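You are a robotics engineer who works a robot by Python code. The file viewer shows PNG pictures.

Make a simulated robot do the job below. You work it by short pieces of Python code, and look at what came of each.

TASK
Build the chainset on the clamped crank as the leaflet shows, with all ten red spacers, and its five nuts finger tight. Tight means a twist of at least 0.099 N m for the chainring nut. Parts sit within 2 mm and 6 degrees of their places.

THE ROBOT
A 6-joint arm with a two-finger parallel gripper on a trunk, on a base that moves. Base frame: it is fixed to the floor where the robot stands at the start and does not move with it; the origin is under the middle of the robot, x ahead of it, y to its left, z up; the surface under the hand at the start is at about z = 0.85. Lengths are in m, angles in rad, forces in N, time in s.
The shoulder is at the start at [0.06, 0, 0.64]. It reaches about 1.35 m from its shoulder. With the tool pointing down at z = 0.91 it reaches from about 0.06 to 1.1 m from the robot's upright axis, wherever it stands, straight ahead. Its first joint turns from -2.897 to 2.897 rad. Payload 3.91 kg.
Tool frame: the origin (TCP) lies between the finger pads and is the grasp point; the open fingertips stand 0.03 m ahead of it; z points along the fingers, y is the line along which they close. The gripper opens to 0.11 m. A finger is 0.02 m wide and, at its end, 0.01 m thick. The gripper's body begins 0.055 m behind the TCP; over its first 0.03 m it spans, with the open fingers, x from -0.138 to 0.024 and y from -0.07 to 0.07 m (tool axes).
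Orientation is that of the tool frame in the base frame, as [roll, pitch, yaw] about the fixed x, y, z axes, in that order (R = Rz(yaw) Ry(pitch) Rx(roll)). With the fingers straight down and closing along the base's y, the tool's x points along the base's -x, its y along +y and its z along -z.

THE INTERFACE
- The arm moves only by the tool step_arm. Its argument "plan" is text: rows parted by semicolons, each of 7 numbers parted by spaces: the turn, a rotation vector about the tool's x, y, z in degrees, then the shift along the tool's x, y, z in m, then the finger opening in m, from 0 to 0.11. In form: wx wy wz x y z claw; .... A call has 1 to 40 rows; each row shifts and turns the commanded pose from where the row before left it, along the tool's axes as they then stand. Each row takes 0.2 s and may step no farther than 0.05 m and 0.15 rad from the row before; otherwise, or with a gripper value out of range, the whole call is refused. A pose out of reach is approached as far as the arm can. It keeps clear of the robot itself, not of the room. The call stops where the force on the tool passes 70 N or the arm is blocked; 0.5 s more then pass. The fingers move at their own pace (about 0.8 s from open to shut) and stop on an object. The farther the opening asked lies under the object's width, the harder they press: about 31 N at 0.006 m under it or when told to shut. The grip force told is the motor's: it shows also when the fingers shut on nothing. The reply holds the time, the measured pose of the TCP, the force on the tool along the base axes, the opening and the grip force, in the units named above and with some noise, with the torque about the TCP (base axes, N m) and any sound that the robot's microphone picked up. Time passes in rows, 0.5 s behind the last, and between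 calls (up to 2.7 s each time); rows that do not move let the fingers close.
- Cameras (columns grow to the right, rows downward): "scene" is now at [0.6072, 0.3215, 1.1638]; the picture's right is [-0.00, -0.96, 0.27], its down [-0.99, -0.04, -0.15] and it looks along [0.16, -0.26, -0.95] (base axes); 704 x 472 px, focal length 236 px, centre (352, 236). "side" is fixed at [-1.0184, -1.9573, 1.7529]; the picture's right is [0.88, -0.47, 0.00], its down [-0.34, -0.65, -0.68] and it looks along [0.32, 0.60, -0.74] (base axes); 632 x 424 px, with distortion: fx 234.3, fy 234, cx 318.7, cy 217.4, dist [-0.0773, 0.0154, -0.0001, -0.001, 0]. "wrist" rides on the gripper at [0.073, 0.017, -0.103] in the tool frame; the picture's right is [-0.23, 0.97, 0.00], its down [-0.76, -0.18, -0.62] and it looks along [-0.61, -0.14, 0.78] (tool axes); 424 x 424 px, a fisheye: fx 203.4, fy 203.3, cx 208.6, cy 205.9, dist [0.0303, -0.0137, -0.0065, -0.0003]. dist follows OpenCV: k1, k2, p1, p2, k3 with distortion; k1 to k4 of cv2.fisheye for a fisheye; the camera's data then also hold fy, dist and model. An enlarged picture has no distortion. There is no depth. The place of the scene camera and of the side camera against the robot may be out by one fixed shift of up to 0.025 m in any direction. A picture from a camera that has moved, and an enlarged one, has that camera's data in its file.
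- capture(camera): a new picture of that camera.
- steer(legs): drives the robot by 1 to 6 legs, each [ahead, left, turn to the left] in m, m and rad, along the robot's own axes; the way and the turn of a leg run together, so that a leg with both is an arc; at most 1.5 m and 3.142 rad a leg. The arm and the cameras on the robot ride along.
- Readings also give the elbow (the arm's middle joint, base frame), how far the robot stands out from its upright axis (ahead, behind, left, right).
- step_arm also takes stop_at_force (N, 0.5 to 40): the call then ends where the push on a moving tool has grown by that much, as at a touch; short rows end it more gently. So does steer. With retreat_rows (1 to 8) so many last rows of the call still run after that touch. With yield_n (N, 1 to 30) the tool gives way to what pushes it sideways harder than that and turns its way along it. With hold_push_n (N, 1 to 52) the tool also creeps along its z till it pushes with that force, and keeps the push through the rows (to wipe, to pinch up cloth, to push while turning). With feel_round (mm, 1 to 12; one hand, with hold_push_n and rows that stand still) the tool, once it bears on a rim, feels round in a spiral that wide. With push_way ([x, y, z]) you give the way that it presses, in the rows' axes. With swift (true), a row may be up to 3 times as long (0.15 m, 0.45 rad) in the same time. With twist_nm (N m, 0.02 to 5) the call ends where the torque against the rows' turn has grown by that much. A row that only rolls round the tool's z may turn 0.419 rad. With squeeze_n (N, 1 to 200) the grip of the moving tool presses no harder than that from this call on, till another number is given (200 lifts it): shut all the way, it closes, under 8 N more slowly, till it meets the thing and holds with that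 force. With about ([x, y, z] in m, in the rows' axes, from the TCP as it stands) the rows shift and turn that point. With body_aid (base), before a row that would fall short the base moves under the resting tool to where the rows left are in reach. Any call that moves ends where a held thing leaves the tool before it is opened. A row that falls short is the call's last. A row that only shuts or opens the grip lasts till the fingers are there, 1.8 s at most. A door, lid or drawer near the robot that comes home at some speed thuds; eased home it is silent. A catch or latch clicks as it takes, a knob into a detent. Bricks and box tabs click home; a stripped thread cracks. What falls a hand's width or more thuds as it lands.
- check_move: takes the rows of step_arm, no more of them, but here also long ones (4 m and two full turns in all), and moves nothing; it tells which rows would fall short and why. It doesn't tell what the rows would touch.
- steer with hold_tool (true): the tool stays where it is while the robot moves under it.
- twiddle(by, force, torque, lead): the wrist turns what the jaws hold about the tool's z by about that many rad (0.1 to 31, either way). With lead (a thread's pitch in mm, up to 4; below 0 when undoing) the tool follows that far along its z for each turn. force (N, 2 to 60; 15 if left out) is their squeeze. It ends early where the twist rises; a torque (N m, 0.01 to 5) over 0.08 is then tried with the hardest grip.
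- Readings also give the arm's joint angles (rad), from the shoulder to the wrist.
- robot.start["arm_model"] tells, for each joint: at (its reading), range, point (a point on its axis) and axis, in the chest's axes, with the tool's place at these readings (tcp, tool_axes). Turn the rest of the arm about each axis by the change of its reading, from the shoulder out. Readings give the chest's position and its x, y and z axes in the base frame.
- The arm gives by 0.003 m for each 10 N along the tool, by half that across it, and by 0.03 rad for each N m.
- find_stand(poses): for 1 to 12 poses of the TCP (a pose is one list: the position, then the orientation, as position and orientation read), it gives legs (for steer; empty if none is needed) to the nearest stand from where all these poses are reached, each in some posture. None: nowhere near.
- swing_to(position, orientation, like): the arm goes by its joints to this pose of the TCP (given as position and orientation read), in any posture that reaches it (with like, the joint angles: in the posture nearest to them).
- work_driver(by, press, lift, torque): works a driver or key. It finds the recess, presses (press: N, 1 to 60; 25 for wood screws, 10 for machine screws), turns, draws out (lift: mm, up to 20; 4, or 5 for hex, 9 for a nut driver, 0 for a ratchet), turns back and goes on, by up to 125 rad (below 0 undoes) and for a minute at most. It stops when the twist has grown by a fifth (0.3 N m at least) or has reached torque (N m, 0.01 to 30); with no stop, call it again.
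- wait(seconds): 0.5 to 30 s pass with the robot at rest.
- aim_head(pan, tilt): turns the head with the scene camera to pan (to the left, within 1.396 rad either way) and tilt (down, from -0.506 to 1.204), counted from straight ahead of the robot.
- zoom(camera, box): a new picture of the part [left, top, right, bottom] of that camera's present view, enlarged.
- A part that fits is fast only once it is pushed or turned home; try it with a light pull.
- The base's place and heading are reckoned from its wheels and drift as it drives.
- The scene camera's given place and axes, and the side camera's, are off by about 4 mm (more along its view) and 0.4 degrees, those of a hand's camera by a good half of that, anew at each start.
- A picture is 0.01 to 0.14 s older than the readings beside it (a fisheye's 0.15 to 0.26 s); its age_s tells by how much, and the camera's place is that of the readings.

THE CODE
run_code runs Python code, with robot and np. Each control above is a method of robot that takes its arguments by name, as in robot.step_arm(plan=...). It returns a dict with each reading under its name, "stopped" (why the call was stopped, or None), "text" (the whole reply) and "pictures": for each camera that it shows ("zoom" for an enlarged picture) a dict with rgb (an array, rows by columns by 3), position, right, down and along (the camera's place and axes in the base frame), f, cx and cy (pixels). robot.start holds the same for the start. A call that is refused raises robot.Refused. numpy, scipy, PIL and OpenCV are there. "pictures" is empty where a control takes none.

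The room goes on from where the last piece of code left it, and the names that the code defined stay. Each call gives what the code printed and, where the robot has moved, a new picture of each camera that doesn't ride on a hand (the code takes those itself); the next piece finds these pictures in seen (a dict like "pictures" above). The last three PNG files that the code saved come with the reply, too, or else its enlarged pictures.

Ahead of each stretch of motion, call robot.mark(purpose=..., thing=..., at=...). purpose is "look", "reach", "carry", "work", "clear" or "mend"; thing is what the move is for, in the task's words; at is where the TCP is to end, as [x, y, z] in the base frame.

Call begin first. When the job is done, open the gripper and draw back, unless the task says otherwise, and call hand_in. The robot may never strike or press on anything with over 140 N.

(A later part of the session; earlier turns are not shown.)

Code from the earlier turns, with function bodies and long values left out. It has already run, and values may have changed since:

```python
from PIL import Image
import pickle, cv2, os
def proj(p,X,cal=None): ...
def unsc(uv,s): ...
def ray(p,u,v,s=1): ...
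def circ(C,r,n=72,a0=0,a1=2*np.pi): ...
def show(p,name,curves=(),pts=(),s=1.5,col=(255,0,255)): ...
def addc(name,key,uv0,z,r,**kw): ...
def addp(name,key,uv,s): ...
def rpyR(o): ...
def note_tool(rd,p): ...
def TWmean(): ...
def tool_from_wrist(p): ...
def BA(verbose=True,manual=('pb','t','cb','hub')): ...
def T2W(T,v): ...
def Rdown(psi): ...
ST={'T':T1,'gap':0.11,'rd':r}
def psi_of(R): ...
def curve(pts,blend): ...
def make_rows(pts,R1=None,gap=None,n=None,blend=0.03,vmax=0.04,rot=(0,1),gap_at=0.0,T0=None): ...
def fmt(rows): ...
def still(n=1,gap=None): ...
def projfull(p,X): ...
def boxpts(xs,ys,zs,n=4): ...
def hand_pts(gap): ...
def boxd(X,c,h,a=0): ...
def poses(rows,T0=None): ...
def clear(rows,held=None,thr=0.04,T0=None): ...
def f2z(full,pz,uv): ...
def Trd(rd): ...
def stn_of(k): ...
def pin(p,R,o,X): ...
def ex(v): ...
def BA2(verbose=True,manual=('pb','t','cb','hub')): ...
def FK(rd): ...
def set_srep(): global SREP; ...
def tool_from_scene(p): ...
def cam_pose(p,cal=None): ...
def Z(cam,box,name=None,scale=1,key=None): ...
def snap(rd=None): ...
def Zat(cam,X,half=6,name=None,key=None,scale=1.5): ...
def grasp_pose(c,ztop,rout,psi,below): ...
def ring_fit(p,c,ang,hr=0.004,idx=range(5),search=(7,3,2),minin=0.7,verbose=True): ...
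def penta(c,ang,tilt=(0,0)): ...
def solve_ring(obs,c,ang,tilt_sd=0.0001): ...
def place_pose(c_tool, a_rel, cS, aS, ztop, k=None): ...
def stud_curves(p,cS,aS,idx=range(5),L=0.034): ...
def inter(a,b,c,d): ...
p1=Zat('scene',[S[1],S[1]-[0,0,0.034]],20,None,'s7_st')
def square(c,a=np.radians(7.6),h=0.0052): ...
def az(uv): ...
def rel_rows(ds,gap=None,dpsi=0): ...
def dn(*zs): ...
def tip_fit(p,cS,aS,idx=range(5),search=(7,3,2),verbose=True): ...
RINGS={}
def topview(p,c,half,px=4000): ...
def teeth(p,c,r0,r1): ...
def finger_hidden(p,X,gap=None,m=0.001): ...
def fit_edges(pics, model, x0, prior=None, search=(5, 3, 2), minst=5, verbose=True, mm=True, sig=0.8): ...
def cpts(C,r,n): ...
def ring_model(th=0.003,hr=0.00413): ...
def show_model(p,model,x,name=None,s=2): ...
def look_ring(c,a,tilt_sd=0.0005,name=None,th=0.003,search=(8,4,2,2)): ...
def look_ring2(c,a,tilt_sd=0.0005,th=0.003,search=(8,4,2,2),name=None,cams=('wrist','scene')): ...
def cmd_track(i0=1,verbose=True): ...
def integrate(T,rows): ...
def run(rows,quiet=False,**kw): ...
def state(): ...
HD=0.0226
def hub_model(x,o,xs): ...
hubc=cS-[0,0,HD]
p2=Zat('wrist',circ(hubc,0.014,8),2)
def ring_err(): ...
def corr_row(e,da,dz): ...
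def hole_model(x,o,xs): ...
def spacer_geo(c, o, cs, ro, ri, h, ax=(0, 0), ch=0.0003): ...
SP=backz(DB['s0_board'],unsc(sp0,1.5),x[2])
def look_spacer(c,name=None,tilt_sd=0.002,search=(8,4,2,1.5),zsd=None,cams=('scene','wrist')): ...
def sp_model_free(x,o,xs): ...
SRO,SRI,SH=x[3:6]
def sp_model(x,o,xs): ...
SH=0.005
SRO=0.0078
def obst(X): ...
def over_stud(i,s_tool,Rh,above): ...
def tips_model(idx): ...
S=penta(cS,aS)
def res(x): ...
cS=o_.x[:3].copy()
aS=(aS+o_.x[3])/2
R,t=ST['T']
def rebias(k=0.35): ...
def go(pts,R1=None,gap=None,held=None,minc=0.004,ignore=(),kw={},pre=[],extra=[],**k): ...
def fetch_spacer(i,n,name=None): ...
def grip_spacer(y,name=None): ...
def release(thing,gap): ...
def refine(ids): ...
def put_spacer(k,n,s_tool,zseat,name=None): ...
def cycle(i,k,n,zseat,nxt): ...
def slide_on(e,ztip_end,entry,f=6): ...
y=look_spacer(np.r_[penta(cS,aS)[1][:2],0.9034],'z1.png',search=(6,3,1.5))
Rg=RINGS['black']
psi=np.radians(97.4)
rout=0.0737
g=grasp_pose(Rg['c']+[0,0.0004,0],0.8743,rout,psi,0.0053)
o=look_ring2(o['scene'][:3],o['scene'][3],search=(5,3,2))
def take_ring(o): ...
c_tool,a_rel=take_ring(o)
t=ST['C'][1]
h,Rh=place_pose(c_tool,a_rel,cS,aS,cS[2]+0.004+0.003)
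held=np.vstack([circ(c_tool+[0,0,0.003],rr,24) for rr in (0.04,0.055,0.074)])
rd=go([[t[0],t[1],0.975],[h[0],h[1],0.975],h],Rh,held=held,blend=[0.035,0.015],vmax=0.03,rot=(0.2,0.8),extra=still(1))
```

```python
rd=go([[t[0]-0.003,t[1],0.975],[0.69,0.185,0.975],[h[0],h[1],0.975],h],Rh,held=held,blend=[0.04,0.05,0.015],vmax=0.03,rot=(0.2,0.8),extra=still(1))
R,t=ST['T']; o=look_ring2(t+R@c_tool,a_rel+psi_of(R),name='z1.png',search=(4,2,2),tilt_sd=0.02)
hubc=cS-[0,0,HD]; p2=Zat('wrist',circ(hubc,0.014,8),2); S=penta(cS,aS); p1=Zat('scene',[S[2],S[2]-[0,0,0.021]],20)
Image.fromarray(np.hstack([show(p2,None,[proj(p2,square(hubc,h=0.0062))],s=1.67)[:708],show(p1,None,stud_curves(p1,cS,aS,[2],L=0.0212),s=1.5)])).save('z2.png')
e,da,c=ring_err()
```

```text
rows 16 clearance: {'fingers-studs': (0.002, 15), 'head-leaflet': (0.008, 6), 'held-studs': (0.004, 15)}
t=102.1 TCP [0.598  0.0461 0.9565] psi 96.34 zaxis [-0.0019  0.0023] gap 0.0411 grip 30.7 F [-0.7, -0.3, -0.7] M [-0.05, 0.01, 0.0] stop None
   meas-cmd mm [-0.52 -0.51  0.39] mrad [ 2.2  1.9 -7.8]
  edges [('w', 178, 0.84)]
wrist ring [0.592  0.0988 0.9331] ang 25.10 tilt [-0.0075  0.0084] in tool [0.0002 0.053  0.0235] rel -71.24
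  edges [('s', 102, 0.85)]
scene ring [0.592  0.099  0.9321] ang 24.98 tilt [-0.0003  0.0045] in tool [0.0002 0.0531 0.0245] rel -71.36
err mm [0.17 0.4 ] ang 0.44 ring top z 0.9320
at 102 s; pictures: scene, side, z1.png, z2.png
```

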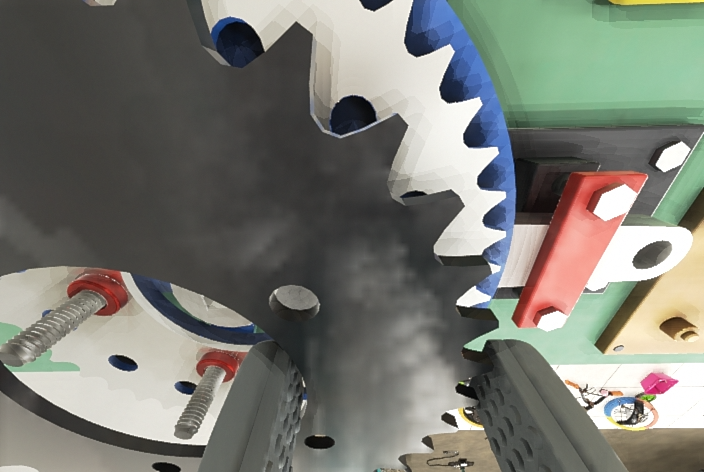

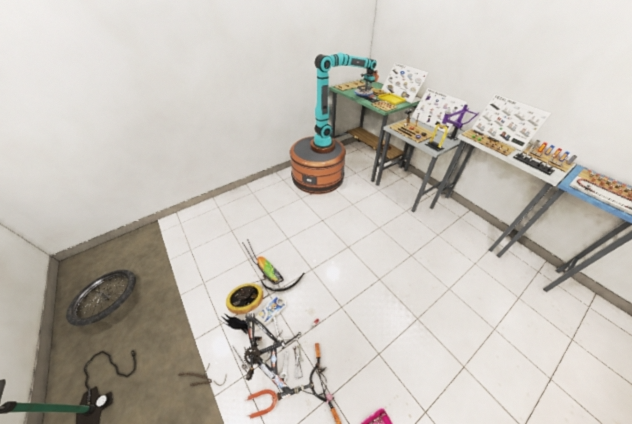

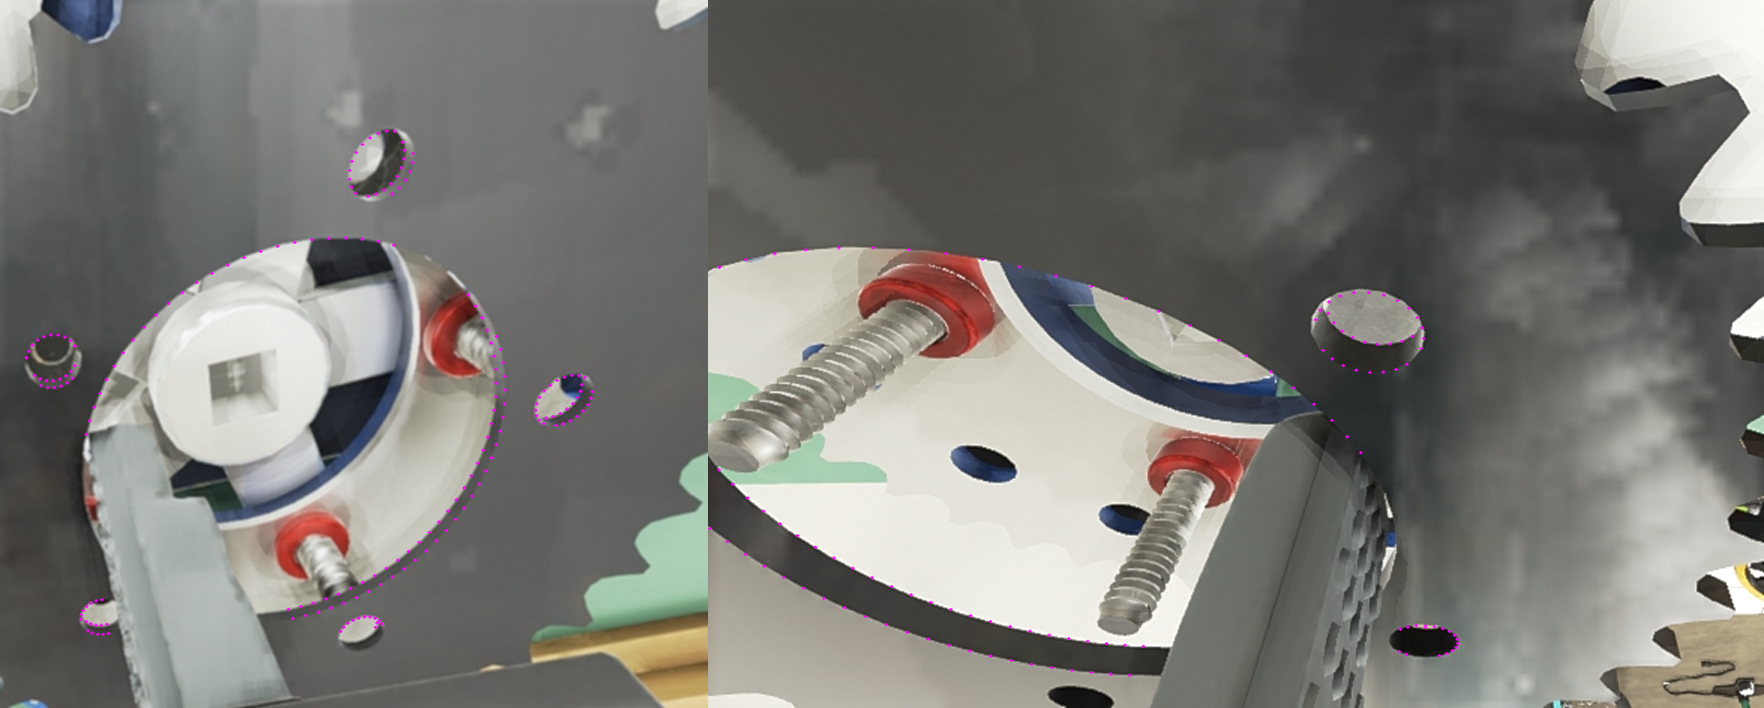

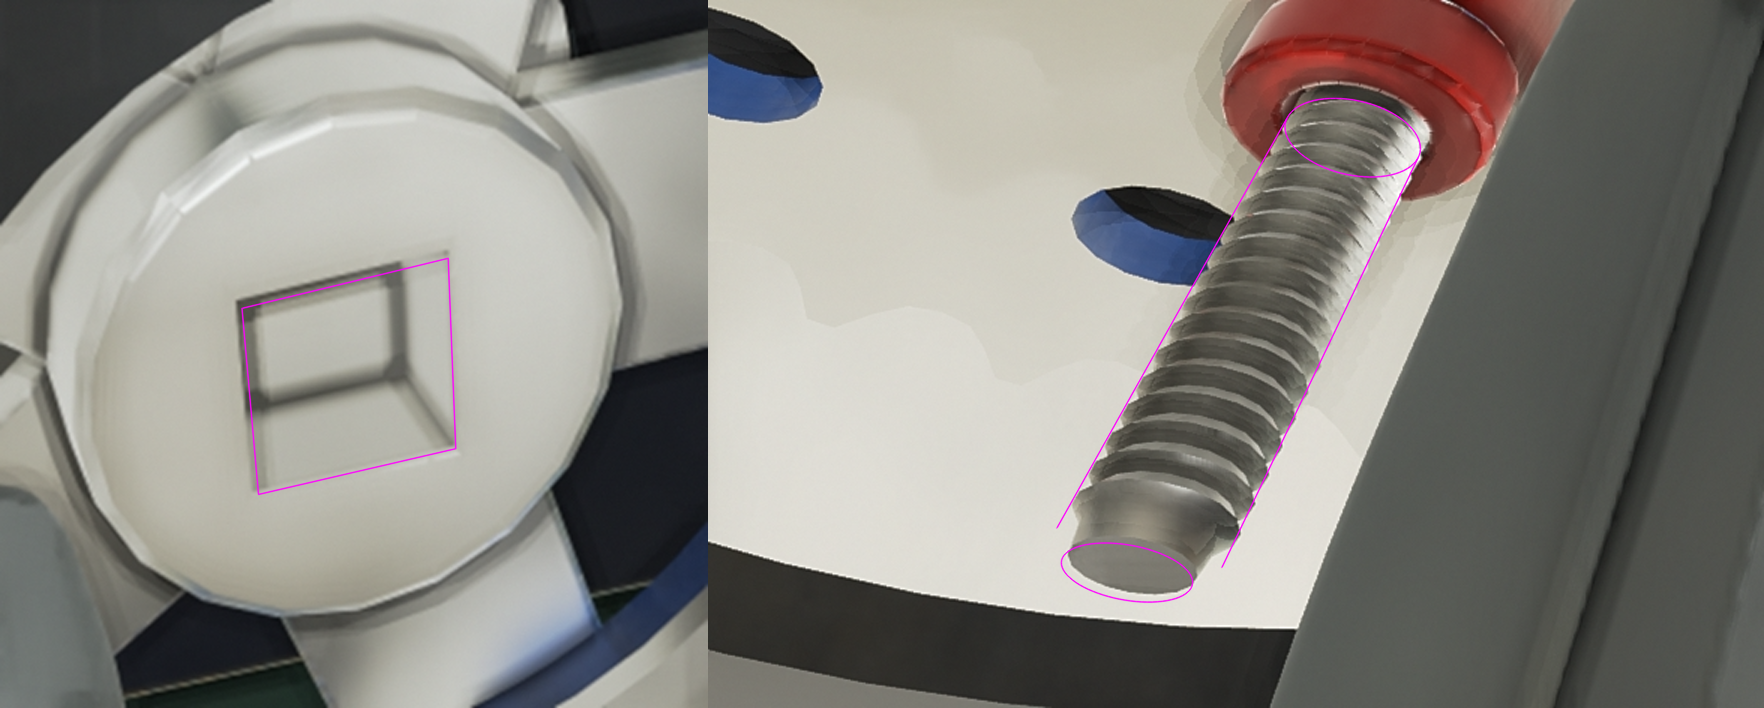

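```python
def slide_ring(zseat,gain=0.7):
    e,da,c=ring_err(); assert np.hypot(*e[:2])<0.002 and abs(da)<0.015
    entry=c[2]-0.003-cS[2]; total=c[2]-0.003-zseat-0.0006
    first=max(entry-0.0015,0.001); steps=[.0015,.0015,.002]; left=total-first-sum(steps)-0.002
    n=int(np.ceil(left/0.0045)); steps+=[left/n]*n+[0.002]
    rd=run([corr_row(e*gain,da*0.6,first)]+rel_rows(dn(*steps)),stop_at_force=7); return rd,ring_err()
rd,(e,da,c)=slide_ring(0.9033)
assert c[2]-0.003-0.9033<0.003
release('black chainring',0.047)
def seat_check(z,name=None):
    pw=Zat('wrist',penta(np.r_[cS[:2],z],aS),16); ps=Zat('scene',circ(np.r_[cS[:2],z],0.05,16),5)
    x=fit_edges([pw,ps],hole_model,np.r_[cS[:2],z,0,0],lambda x:np.r_[(x[:2]-cS[:2])/0.0005,x[3:]/0.02],search=(6,3,2,2)); print('seat',x,'dz mm %.2f'%((x[2]-z)*1000))
    if name: Image.fromarray(np.hstack([show_model(pw,hole_model,x,s=1.67)[:708],show_model(ps,hole_model,x,s=1.5)])).save(name)
seat_check(0.9063,'z1.png')
```

```text
err mm [0.17 0.4 ] ang 0.44 ring top z 0.9320
t=104.3 TCP [0.5985 0.046  0.9309] psi 96.84 zaxis [-0.0026  0.0011] gap 0.0411 grip 31.1 F [0.8, 0.3, -0.7] M [-0.01, 0.0, 0.03] stop None
   meas-cmd mm [-0.29 -0.68 -0.24] mrad [ 0.3  2.  -0.9]
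err mm [0.21 0.55] ang -0.06 ring top z 0.9064
t=104.9 TCP [0.5985 0.046  0.9309] psi 96.84 zaxis [-0.0033  0.0005] gap 0.0472 grip 0.0 F [-0.7, -0.3, 0.3] M [0.0, -0.03, 0.0] stop None
   > mean force: [-0.35, -0.75, -0.14]
   meas-cmd mm [-0.3  -0.69 -0.3 ] mrad [-0.3  2.6 -1. ]
  edges [('w', 63, 0.65), ('s', 53, 0.6)]
seat [ 0.5921  0.0995  0.9059 -0.0011 -0.0048] dz mm -0.41
at 105 s; pictures: scene, side, z1.png
```

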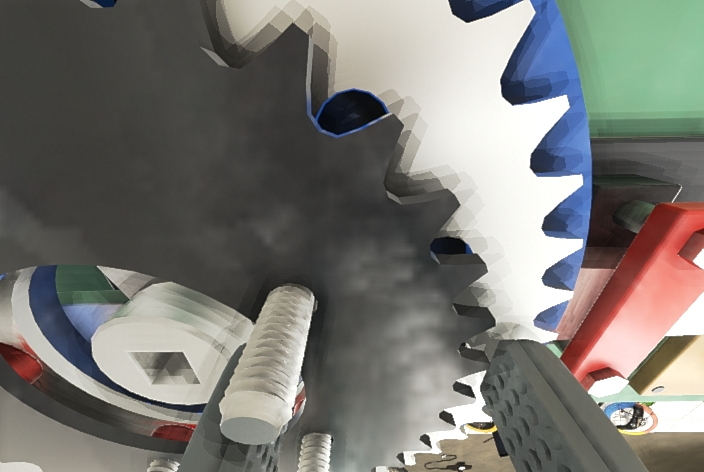

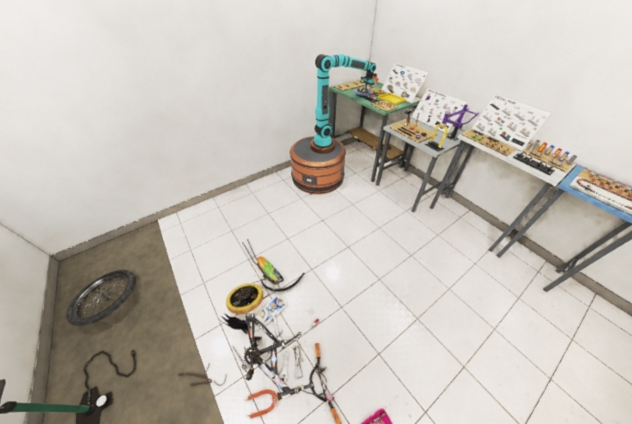

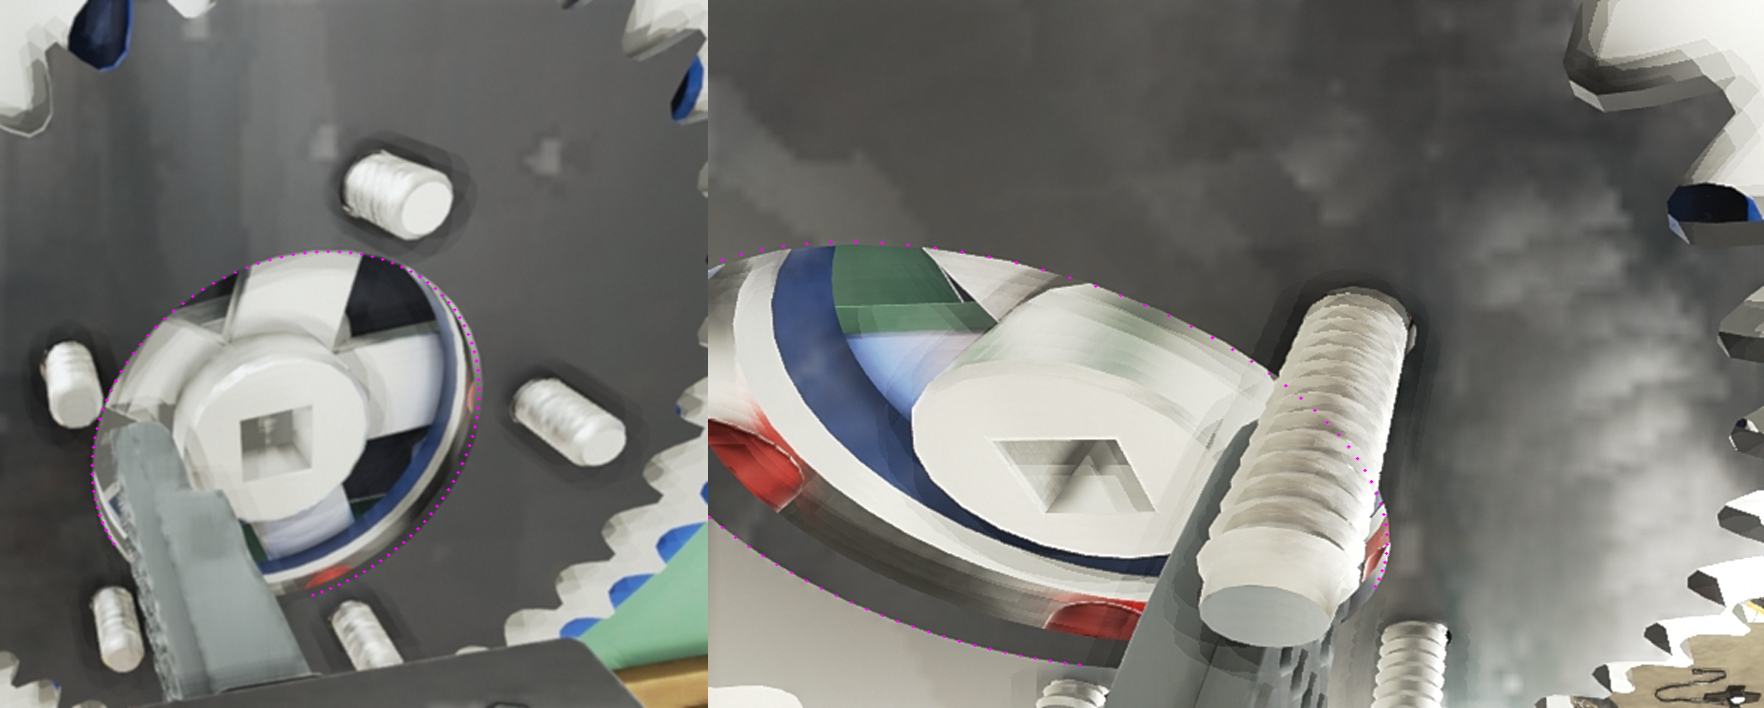

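```python
rebias(0.4); print(SP[:5])
cycle(0,3,6,0.9061,[1,2])
cycle(1,4,7,0.9061,[2,3])
```

```text
[[ 0.6059 -0.1442  0.8701]
 [ 0.6106 -0.1794  0.8701]
 [ 0.6152 -0.215   0.8701]
 [ 0.6201 -0.2507  0.8701]
 [ 0.6249 -0.2861  0.8701]]
rows 11 clearance: {'fingers-table': (0.008, 10), 'fingers-studs': (-0.02, 0), 'fingers-disc': (0.005, 0)}
t=108.2 TCP [ 0.606  -0.1437  0.8947] psi 97.31 zaxis [0.0009 0.0024] gap 0.0242 grip 0.1 F [-0.3, -0.2, 0.0] M [-0.02, -0.04, 0.0] stop None
   meas-cmd mm [ 0.06  0.5  -0.16] mrad [ 2.4 -0.8 -3.4]
  edges [('s', 44, 0.36), ('w', 54, 0.63)]
  spacer [ 0.6056 -0.1432  0.8703] tilt [-0.0004 -0.0001] in tool mm [ 0.33  0.51 24.31]
  refine 1 [-0.55 -0.33]
t=108.8 TCP [ 0.6068 -0.1434  0.8955] psi 97.31 zaxis [-0.0001  0.0025] gap 0.0148 grip 31.2 F [0.4, 0.6, -0.1] M [-0.02, -0.02, 0.04] stop None
   > mean force: [-0.29, -0.31, 0.2]
   meas-cmd mm [0.82 0.62 0.75] mrad [ 1.7  0.4 -2.1]
  edges [('s', 41, 0.66), ('w', 39, 0.54)]
  spacer [ 0.6064 -0.1432  0.8711] tilt [ 0.0062 -0.0011] in tool mm [ 0.33  0.2  24.35]
rows 10 clearance: {'fingers-studs': (0.003, 9)}
t=111.5 TCP [0.5716 0.0627 0.9574] psi 97.31 zaxis [-0.0001  0.0024] gap 0.0148 grip 31.2 F [0.0, 0.1, 0.0] M [0.0, 0.03, -0.01] stop None
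   meas-cmd mm [-0.32  1.16  0.1 ] mrad [ 2.4  0.1 -3.4]
  edges [('s', 44, 0.52), ('w', 35, 0.66)]
  spacer [0.5712 0.0629 0.9329] tilt [0.0254 0.0091] in tool mm [ 0.3   0.24 24.52]
  offset mm [ 0.3  -1.26 -8.52]
t=113.4 TCP [0.5725 0.0618 0.9374] psi 97.30 zaxis [-0.0001  0.0021] gap 0.0148 grip 31.1 F [-0.8, 0.4, 0.4] M [-0.01, 0.02, -0.01] stop None
   meas-cmd mm [0.46 0.62 0.18] mrad [ 1.3  0.1 -2.2]
  edges [('s', 41, 0.41), ('w', 29, 0.72)]
  spacer [0.572  0.0618 0.913 ] tilt [-0.0174  0.0179] in tool mm [ 0.48  0.05 24.42]
t=113.9 TCP [0.5724 0.0618 0.9373] psi 97.31 zaxis [-0.001   0.0019] gap 0.0238 grip 0.1 F [-0.6, -0.4, -0.3] M [-0.03, 0.01, 0.01] stop None
   > mean force: [0.16, -0.2, 0.15]
   meas-cmd mm [0.35 0.72 0.02] mrad [ 1.1  1.  -2.2]
  edges [('s', 50, 0.52), ('w', 48, 0.71)]
  spacer [0.5719 0.062  0.9109] tilt [0.0001 0.0006] in tool mm [ 0.44  0.14 26.39]
  seated? dz mm -0.24
rows 12 clearance: {'fingers-table': (0.008, 11), 'fingers-studs': (-0.014, 0)}
t=116.7 TCP [ 0.6102 -0.1788  0.8954] psi 97.30 zaxis [-0.0017  0.0031] gap 0.0238 grip 0.0 F [-0.4, -0.4, -0.5] M [0.02, 0.0, 0.02] stop None
   meas-cmd mm [0.14 0.9  0.58] mrad [ 3.1  1.7 -3.4]
  edges [('s', 48, 0.52), ('w', 68, 0.74)]
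  spacer [ 0.6094 -0.1796  0.8697] tilt [-0.0007  0.0003] in tool mm [ 0.79 -0.73 25.73]
  refine 2 [-0.19 -0.31]
t=117.4 TCP [ 0.6111 -0.1794  0.8955] psi 97.81 zaxis [-0.0026  0.0034] gap 0.015 grip 30.8 F [0.0, -0.2, 0.7] M [-0.01, -0.02, -0.02] stop None
   > mean force: [0.24, -0.04, 0.68]
   meas-cmd mm [1.04 0.05 0.52] mrad [2.3 2.  6.6]
  edges [('s', 40, 0.57), ('w', 20, 0.65)]
  spacer [ 0.6093 -0.1792  0.8691] tilt [-0.0244  0.0538] in tool mm [ 1.75  0.28 26.4 ]
rows 11 clearance: {'fingers-studs': (0.005, 10)}
t=120.3 TCP [0.6225 0.0688 0.959 ] psi 97.81 zaxis [-0.0023  0.0029] gap 0.015 grip 30.8 F [-0.5, -0.1, 0.5] M [0.02, 0.0, 0.0] stop None
   meas-cmd mm [-0.92  0.7  -0.34] mrad [2.9 2.3 5.3]
  edges [('s', 31, 0.84), ('w', 13, 0.23)]
  spacer [0.6204 0.0686 0.9327] tilt [-0.0034  0.0221] in tool mm [ 2.03  0.02 26.34]
  offset mm [ 1.1  -0.6  -8.19]
t=121.9 TCP [0.624  0.0682 0.9541] psi 97.81 zaxis [-0.0024  0.0026] gap 0.015 grip 31.1 F [0.8, -0.6, -0.8] M [0.01, 0.01, -0.02] stop stopped in row 5: the force on the tool changed by as much as was asked; the commanded pose now lies on the row's line, as far along as the tool got
   > stopped in row 5: the force on the tool changed by as much as was asked; the commanded pose now lies on the row's line, as far along as the tool got
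   meas-cmd mm [0. 0. 0.] mrad [0. 0. 0.]
  edges [('s', 26, 0.58), ('w', 16, 0.56)]
  spacer [0.6226 0.068  0.9272] tilt [-0.0014  0.034 ] in tool mm [ 1.41 -0.06 26.95]
Traceback (most recent call last):
  File "code67", line 4, in <module>
    cycle(1,4,7,0.9061,[2,3])
    ~~~~~^^^^^^^^^^^^^^^^^^^^
  File "code60", line 8, in cycle
    y=fetch_spacer(i,n); refine(nxt); s_tool,y=grip_spacer(y); put_spacer(k,n,s_tool,zseat,'z%d.png'%n)
                                                               ~~~~~~~~~~^^^^^^^^^^^^^^^^^^^^^^^^^^^^^^
  File "code59", line 20, in put_spacer
    assert not rd['stopped'] and y[2]-SH-zseat<0.004,(y,rd['stopped'])
           ^^^^^^^^^^^^^^^^^^^^^^^^^^^^^^^^^^^^^^^^^
AssertionError: (array([ 0.6226,  0.068 ,  0.9272, -0.0014,  0.034 ]), "stopped in row 5: the force on the tool changed by as much as was asked; the commanded pose now lies on the row's line, as far along as the tool got")
at 122 s; pictures: scene, side, z6.png, z7.png
```

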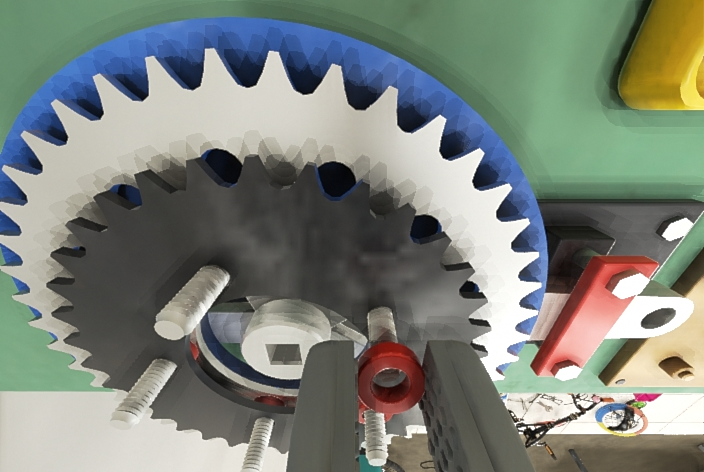

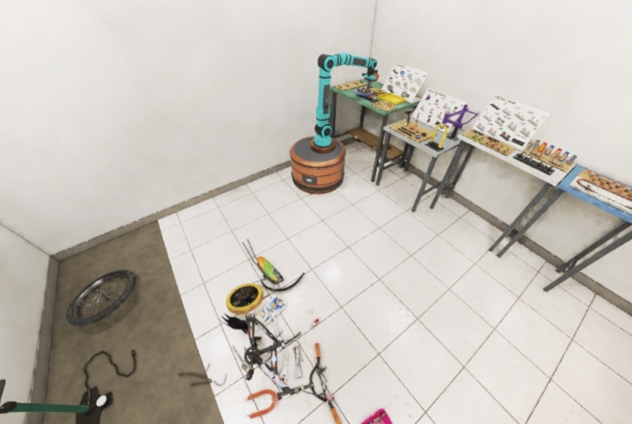

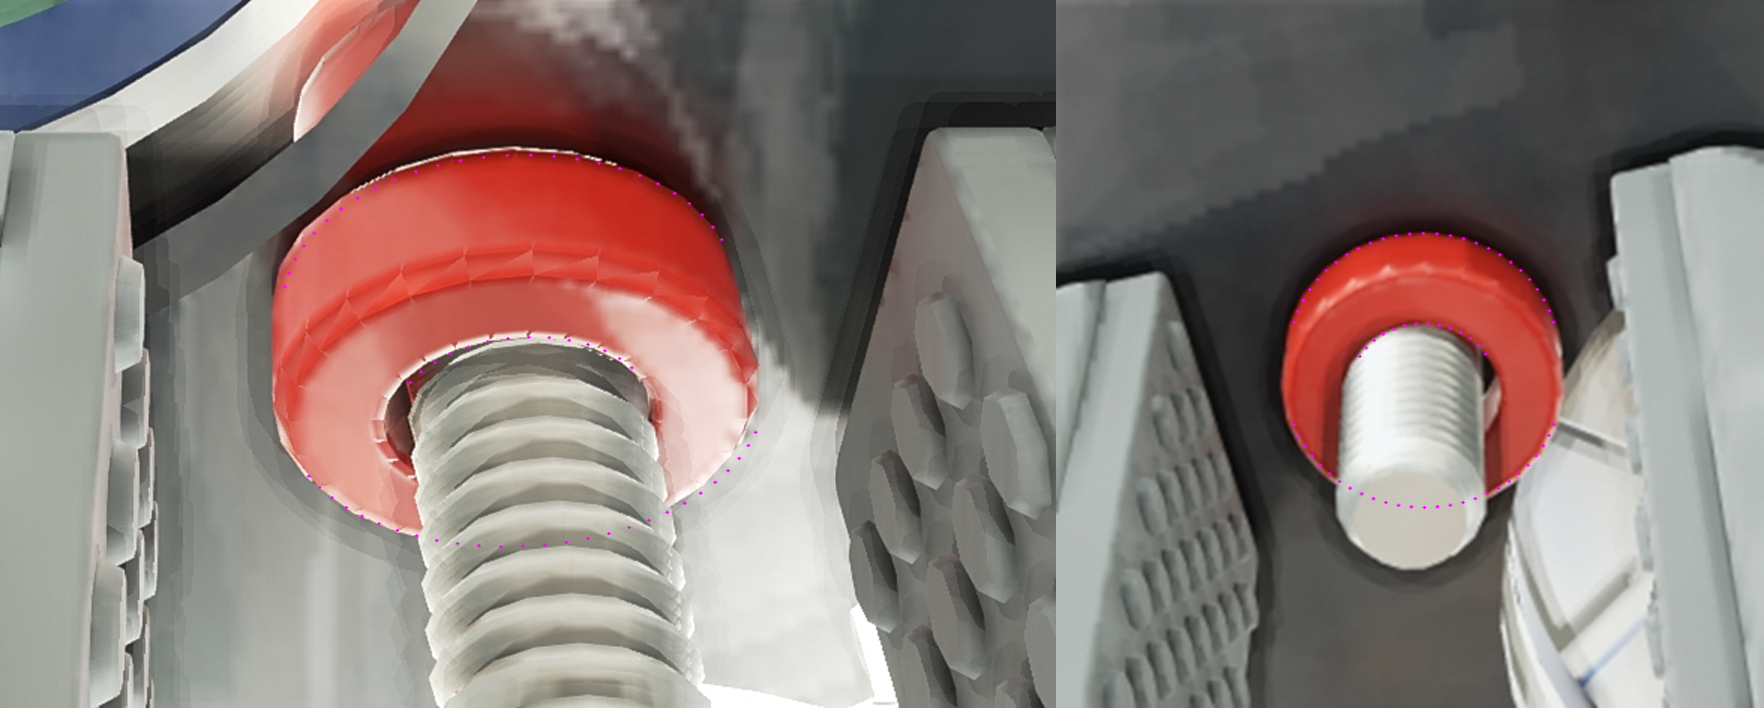

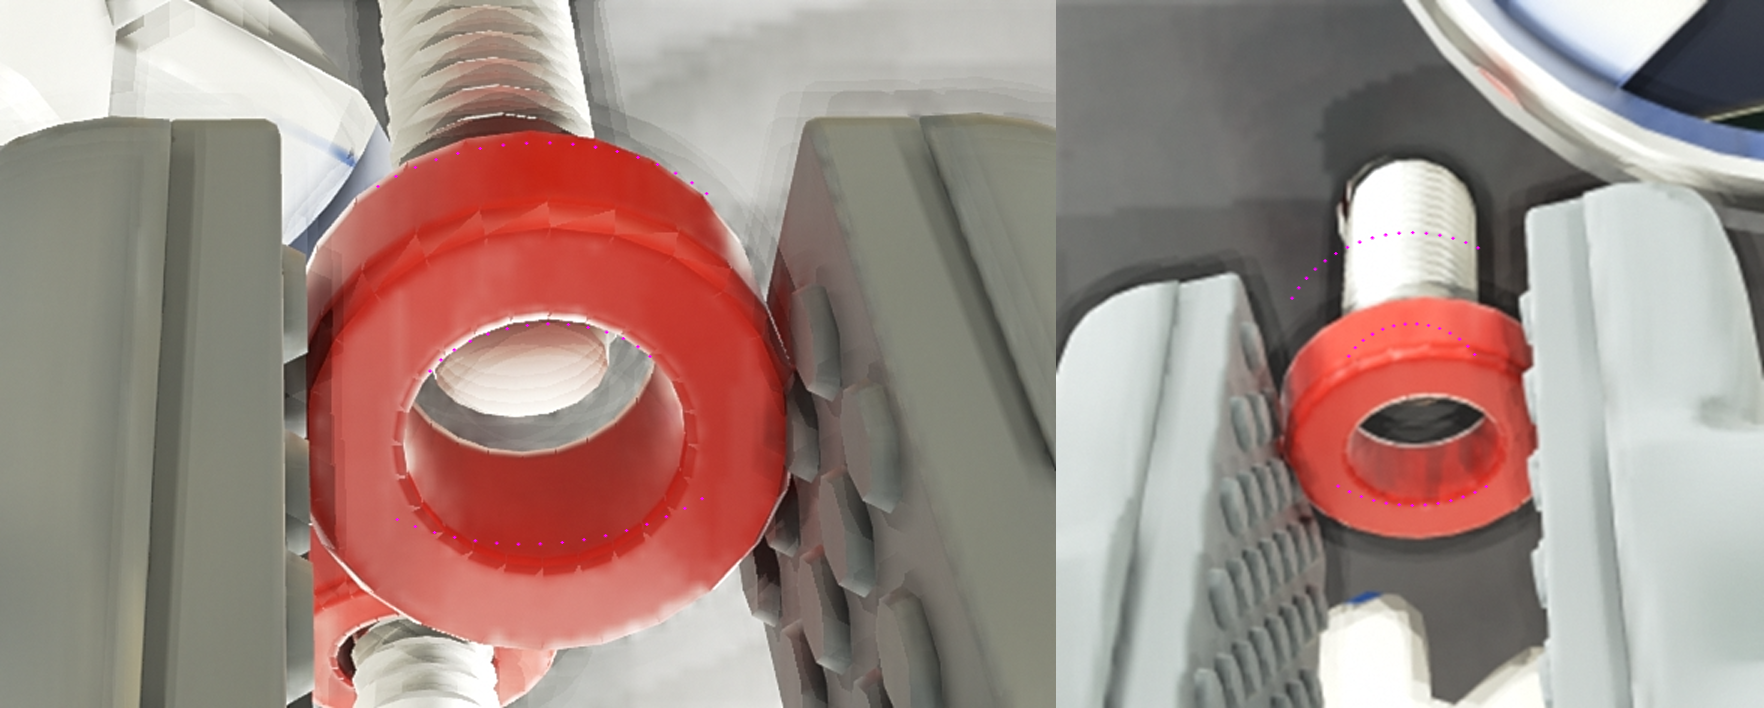

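```python
def spacer_geo2(c,ax,o,cs,axs,ch=0.0006):
    # c: centre of the top face, ax: tilt rotvec (x,y)
    Ra=ex([ax[0],ax[1],0]); Rs=ex([axs[0],axs[1],0])
    Xo,T,U=cpts([0,0,0],SRO,64); Xi,Ti,Ui=cpts([0,0,0],SRI,40)
    d=Rs.T@(o-cs); d=d[:2]/np.linalg.norm(d[:2]); far=U[:,:2]@d<-0.25; near=U[:,:2]@d>0.25; ni=Ui[:,:2]@d>0.45
    X=np.vstack([Xo[far]-[0,0,ch],Xo[near]-[0,0,SH-ch],Xi[ni]-[0,0,ch]]); TT=np.vstack([T[far],T[near],Ti[ni]])
    return c+X@Ra.T,TT@Ra.T
def sp_model(x,o,xs): return spacer_geo2(x[:3],x[3:5],o,xs[:3],xs[3:5])
c=y[:3]
pics=[Zat(cam,np.vstack([circ(c,0.011,8),circ(c-[0,0,SH],0.011,8),circ(c+[0,0,0.003],0.011,8)]),12 if cam=='scene' else 6) for cam in ('scene','wrist')]
Image.fromarray(np.hstack([show(p,None,s=1.5 if p['cam']=='scene' else 1.67)[:708] for p in pics])).save('z1.png')
# centre of red blob as a robust start
def redmask(p):
    a=p['rgb'].astype(float); return (a[...,0]>1.45*a[...,1])&(a[...,0]>1.45*a[...,2])&(a[...,0]>70)
Image.fromarray(np.hstack([cv2.resize(redmask(p).astype(np.uint8)*255,None,fx=1,fy=1)[:424] for p in pics])).save('z2.png')
```

```text
at 122 s; pictures: z1.png, z2.png
```

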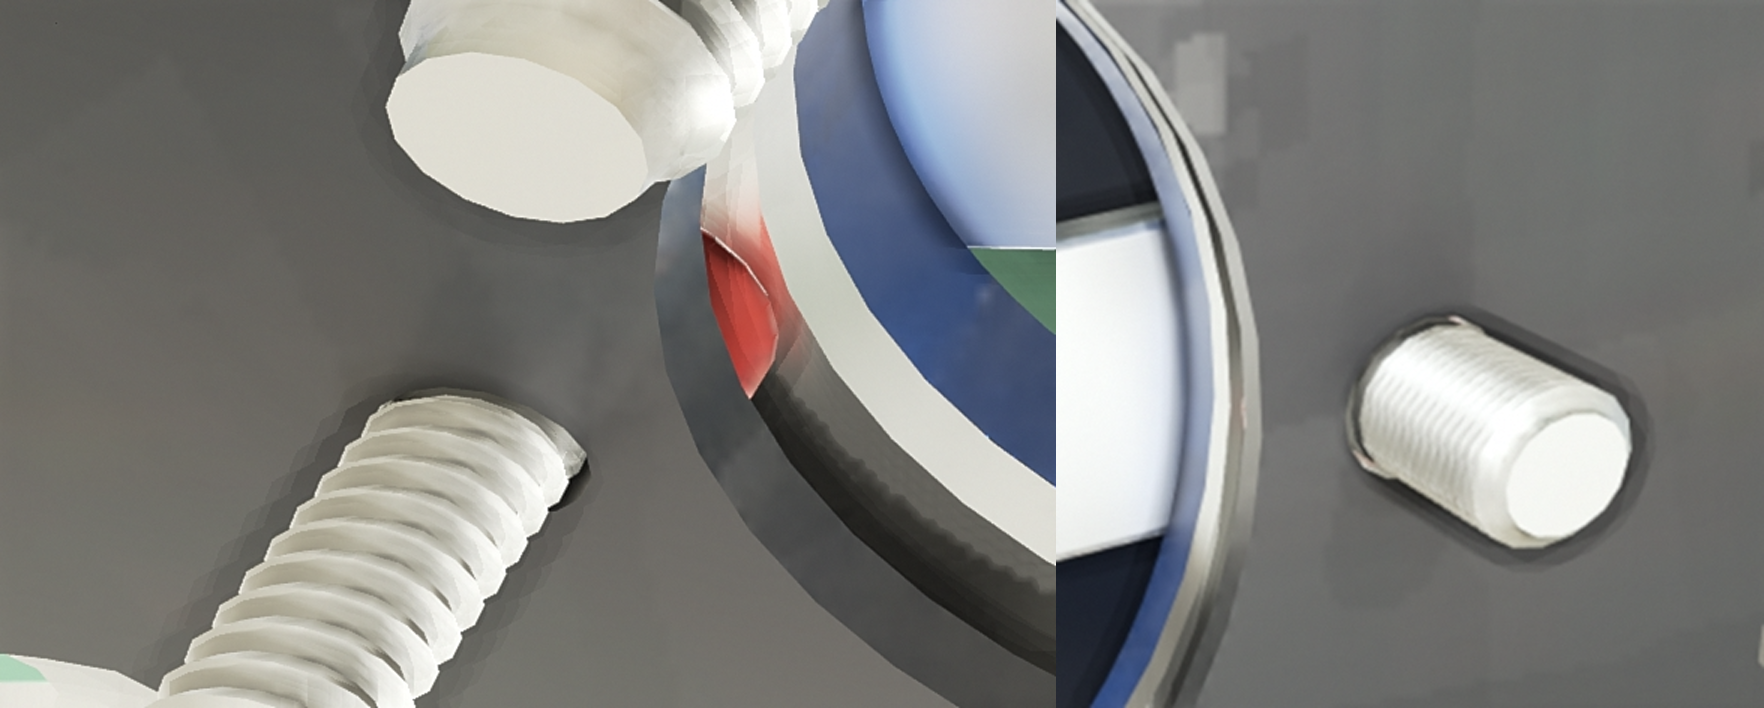

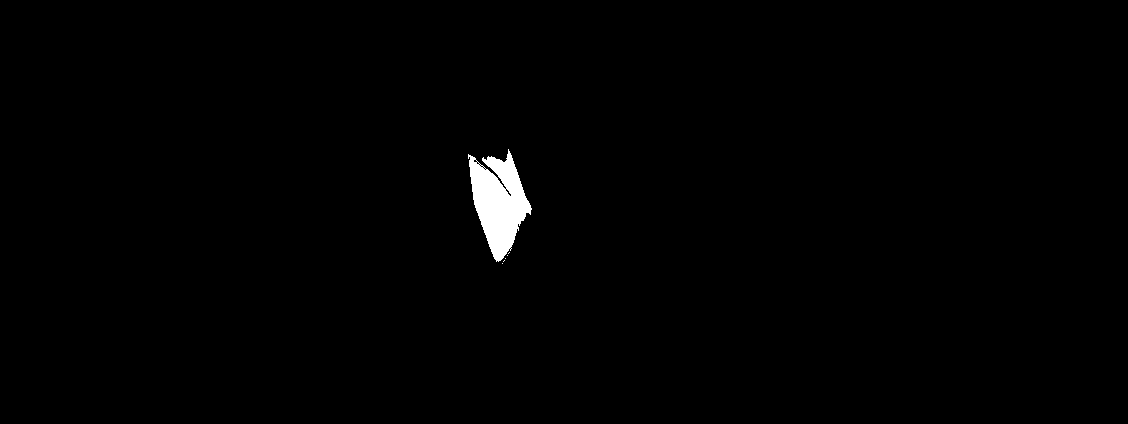

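```python
def redness(p):
    if '_red' not in p:
        a=p['rgb'].astype(float); s=(a[...,0]-2*a[...,1]+a[...,2])/(a[...,0]+30); q=dict(p); q.pop('_f',None)
        q['rgb']=np.repeat((np.clip((s-0.05)/0.25,0,1)*200)[...,None],3,2); p['_red']=q
    return p['_red']
def sil_score(p,x):
    Ra=ex([x[3],x[4],0]); Xo=cpts([0,0,0],SRO,32)[0]; Xi=cpts([0,0,0],SRI,24)[0]; H,W=p['rgb'].shape[:2]
    m=np.zeros((H,W),np.uint8); cv2.fillConvexPoly(m,cv2.convexHull(np.round(proj(p,x[:3]+np.vstack([Xo-[0,0,0.0004],Xo-[0,0,SH-0.0004]])@Ra.T)).astype(np.int32)),1)
    a=np.zeros((H,W),np.uint8);b=a.copy(); cv2.fillConvexPoly(a,np.round(proj(p,x[:3]+Xi@Ra.T)).astype(np.int32),1); cv2.fillConvexPoly(b,np.round(proj(p,x[:3]+(Xi-[0,0,SH])@Ra.T)).astype(np.int32),1)
    m=(m>0)&~((a>0)&(b>0)); r_=redness(p)['rgb'][...,0]>100
    return (m&r_).sum()/max((m|r_).sum(),1)
def look_spacer(c,name=None,tilt_sd=0.002,search=(3,2,1.5),zsd=None,cams=('scene','wrist'),tilt0=(0,0),coarse=True):
    c=np.array(c[:3],float)
    pics=[Zat(cam,np.vstack([circ(c+[0,0,0.002],0.011,8),circ(c-[0,0,SH],0.011,8)]),12 if cam=='scene' else 6) for cam in cams]
    pr=lambda y:np.r_[(y[3:5]-tilt0)/tilt_sd,(y[2]-c[2])/(zsd or 0.003)]
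    x=np.r_[c,tilt0]
    if coarse: x=fit_edges([redness(p) for p in pics],sp_model,x,pr,(20,12,6),verbose=False,minst=15,sig=1.5)
    x=fit_edges(pics,sp_model,x,pr,(3,2,1.5))
    R,t=ST['T']; sc=[round(float(sil_score(p,x)),2) for p in pics]; ST['sc']=sc
    print('  spacer',x[:3],'tilt',x[3:],'in tool mm',np.round(R.T@(x[:3]-t)*1000,2),'overlap',sc)
    if name: Image.fromarray(np.hstack([show_model(p,sp_model,x,s=1.5 if p['cam']=='scene' else 1.67)[:708] for p in pics])).save(name)
    return x
R,t=ST['T']
y=look_spacer(t+R@np.array([-0.002,0,0.024]),'z1.png',tilt_sd=0.3,tilt0=tuple(0.3*R[:2,1]))
print('tilt deg about tool y',np.degrees(y[3:]@R[:2,1]),'about tool x',np.degrees(y[3:]@R[:2,0]))
Ra=ex([y[3],y[4],0]); mid=y[:3]-Ra[:,2]*SH/2; print('mid in tool',R.T@(mid-t)*1000,'stud rel to bottom centre',(penta(cS,aS)[4]-(y[:3]-Ra[:,2]*SH))*1000)
```

```text
edges [('s', 47, 0.77), ('w', 35, 0.46)]
  spacer [0.6252 0.0688 0.9296] tilt [-0.0249  0.3059] in tool mm [-1.36  0.35 24.56] overlap [0.85, 0.79]
tilt deg about tool y 17.559175473668535 about tool x -0.9649543164558549
mid in tool [-0.606   0.3867 26.9476] stud rel to bottom centre [-2.0783 -0.5069 -0.334 ]
at 122 s; pictures: z1.png
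```

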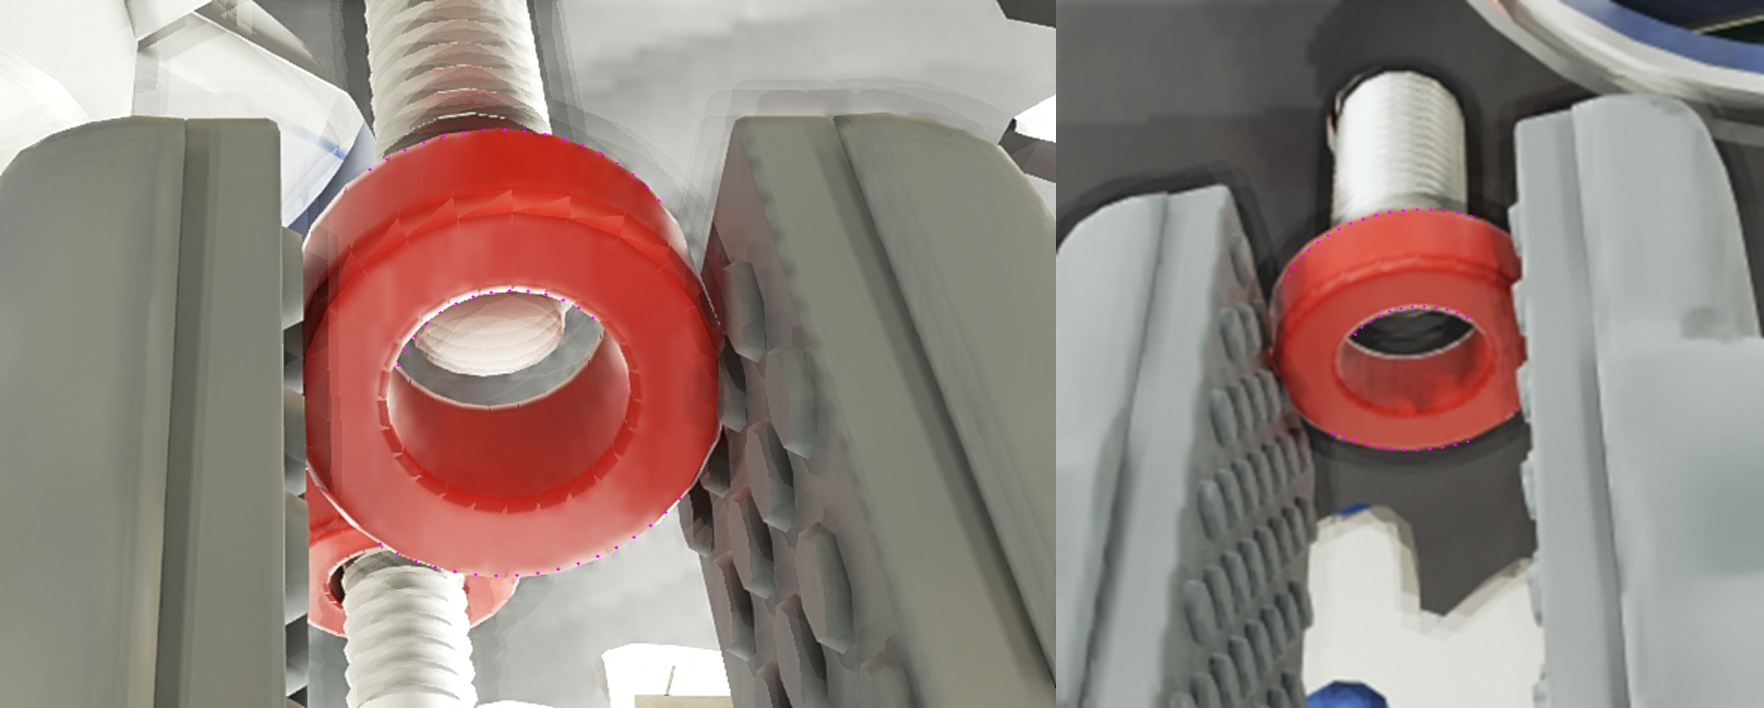

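```python
R,t=ST['T']; s_tool=R.T@(y[:3]-t); Rn=Ra.T@R
h=np.r_[penta(cS,aS)[4][:2],cS[2]+0.0035+SH]-Rn@s_tool; print(h,Rn[:,2])
robot.mark(purpose='mend',thing='level the tipped red spacer 7 over its stud',at=[float(v) for v in h])
rows=rel_rows([[0,0,0.003]]); T0=integrate(ST['C'],rows)
rows+=make_rows([h],Rn,T0=T0,n=4)+still(1); clear(rows,thr=0.03)
rd=run(rows)
R,t=ST['T']; y=look_spacer(t+R@s_tool,'z1.png',tilt_sd=0.1)
e=penta(cS,aS)[4]-(y[:3]-ex([y[3],y[4],0])[:,2]*SH); print('offset',e*1000)
```

```text
[0.6131 0.067  0.956 ] [ 0.2988  0.0272 -0.9539]
rows 6 clearance: {'fingers-studs': (0.0, 4), 'fingers-disc': (0.026, 4)}
t=123.3 TCP [0.6136 0.0666 0.9564] psi 97.61 zaxis [0.3004 0.0254] gap 0.015 grip 30.9 F [1.0, -0.6, 1.3] M [-0.01, 0.02, 0.01] stop None
   meas-cmd mm [ 0.49 -0.34  0.44] mrad [-1.4 -1.6 -1.7]
  edges [('s', 43, 0.49), ('w', 31, 0.71)]
  spacer [0.623  0.0676 0.9328] tilt [-0.021   0.0253] in tool mm [-1.91  0.05 25.41] overlap [0.74, 0.79]
offset [-1.2299  0.7042 -3.3293]
at 123 s; pictures: scene, side, z1.png
```

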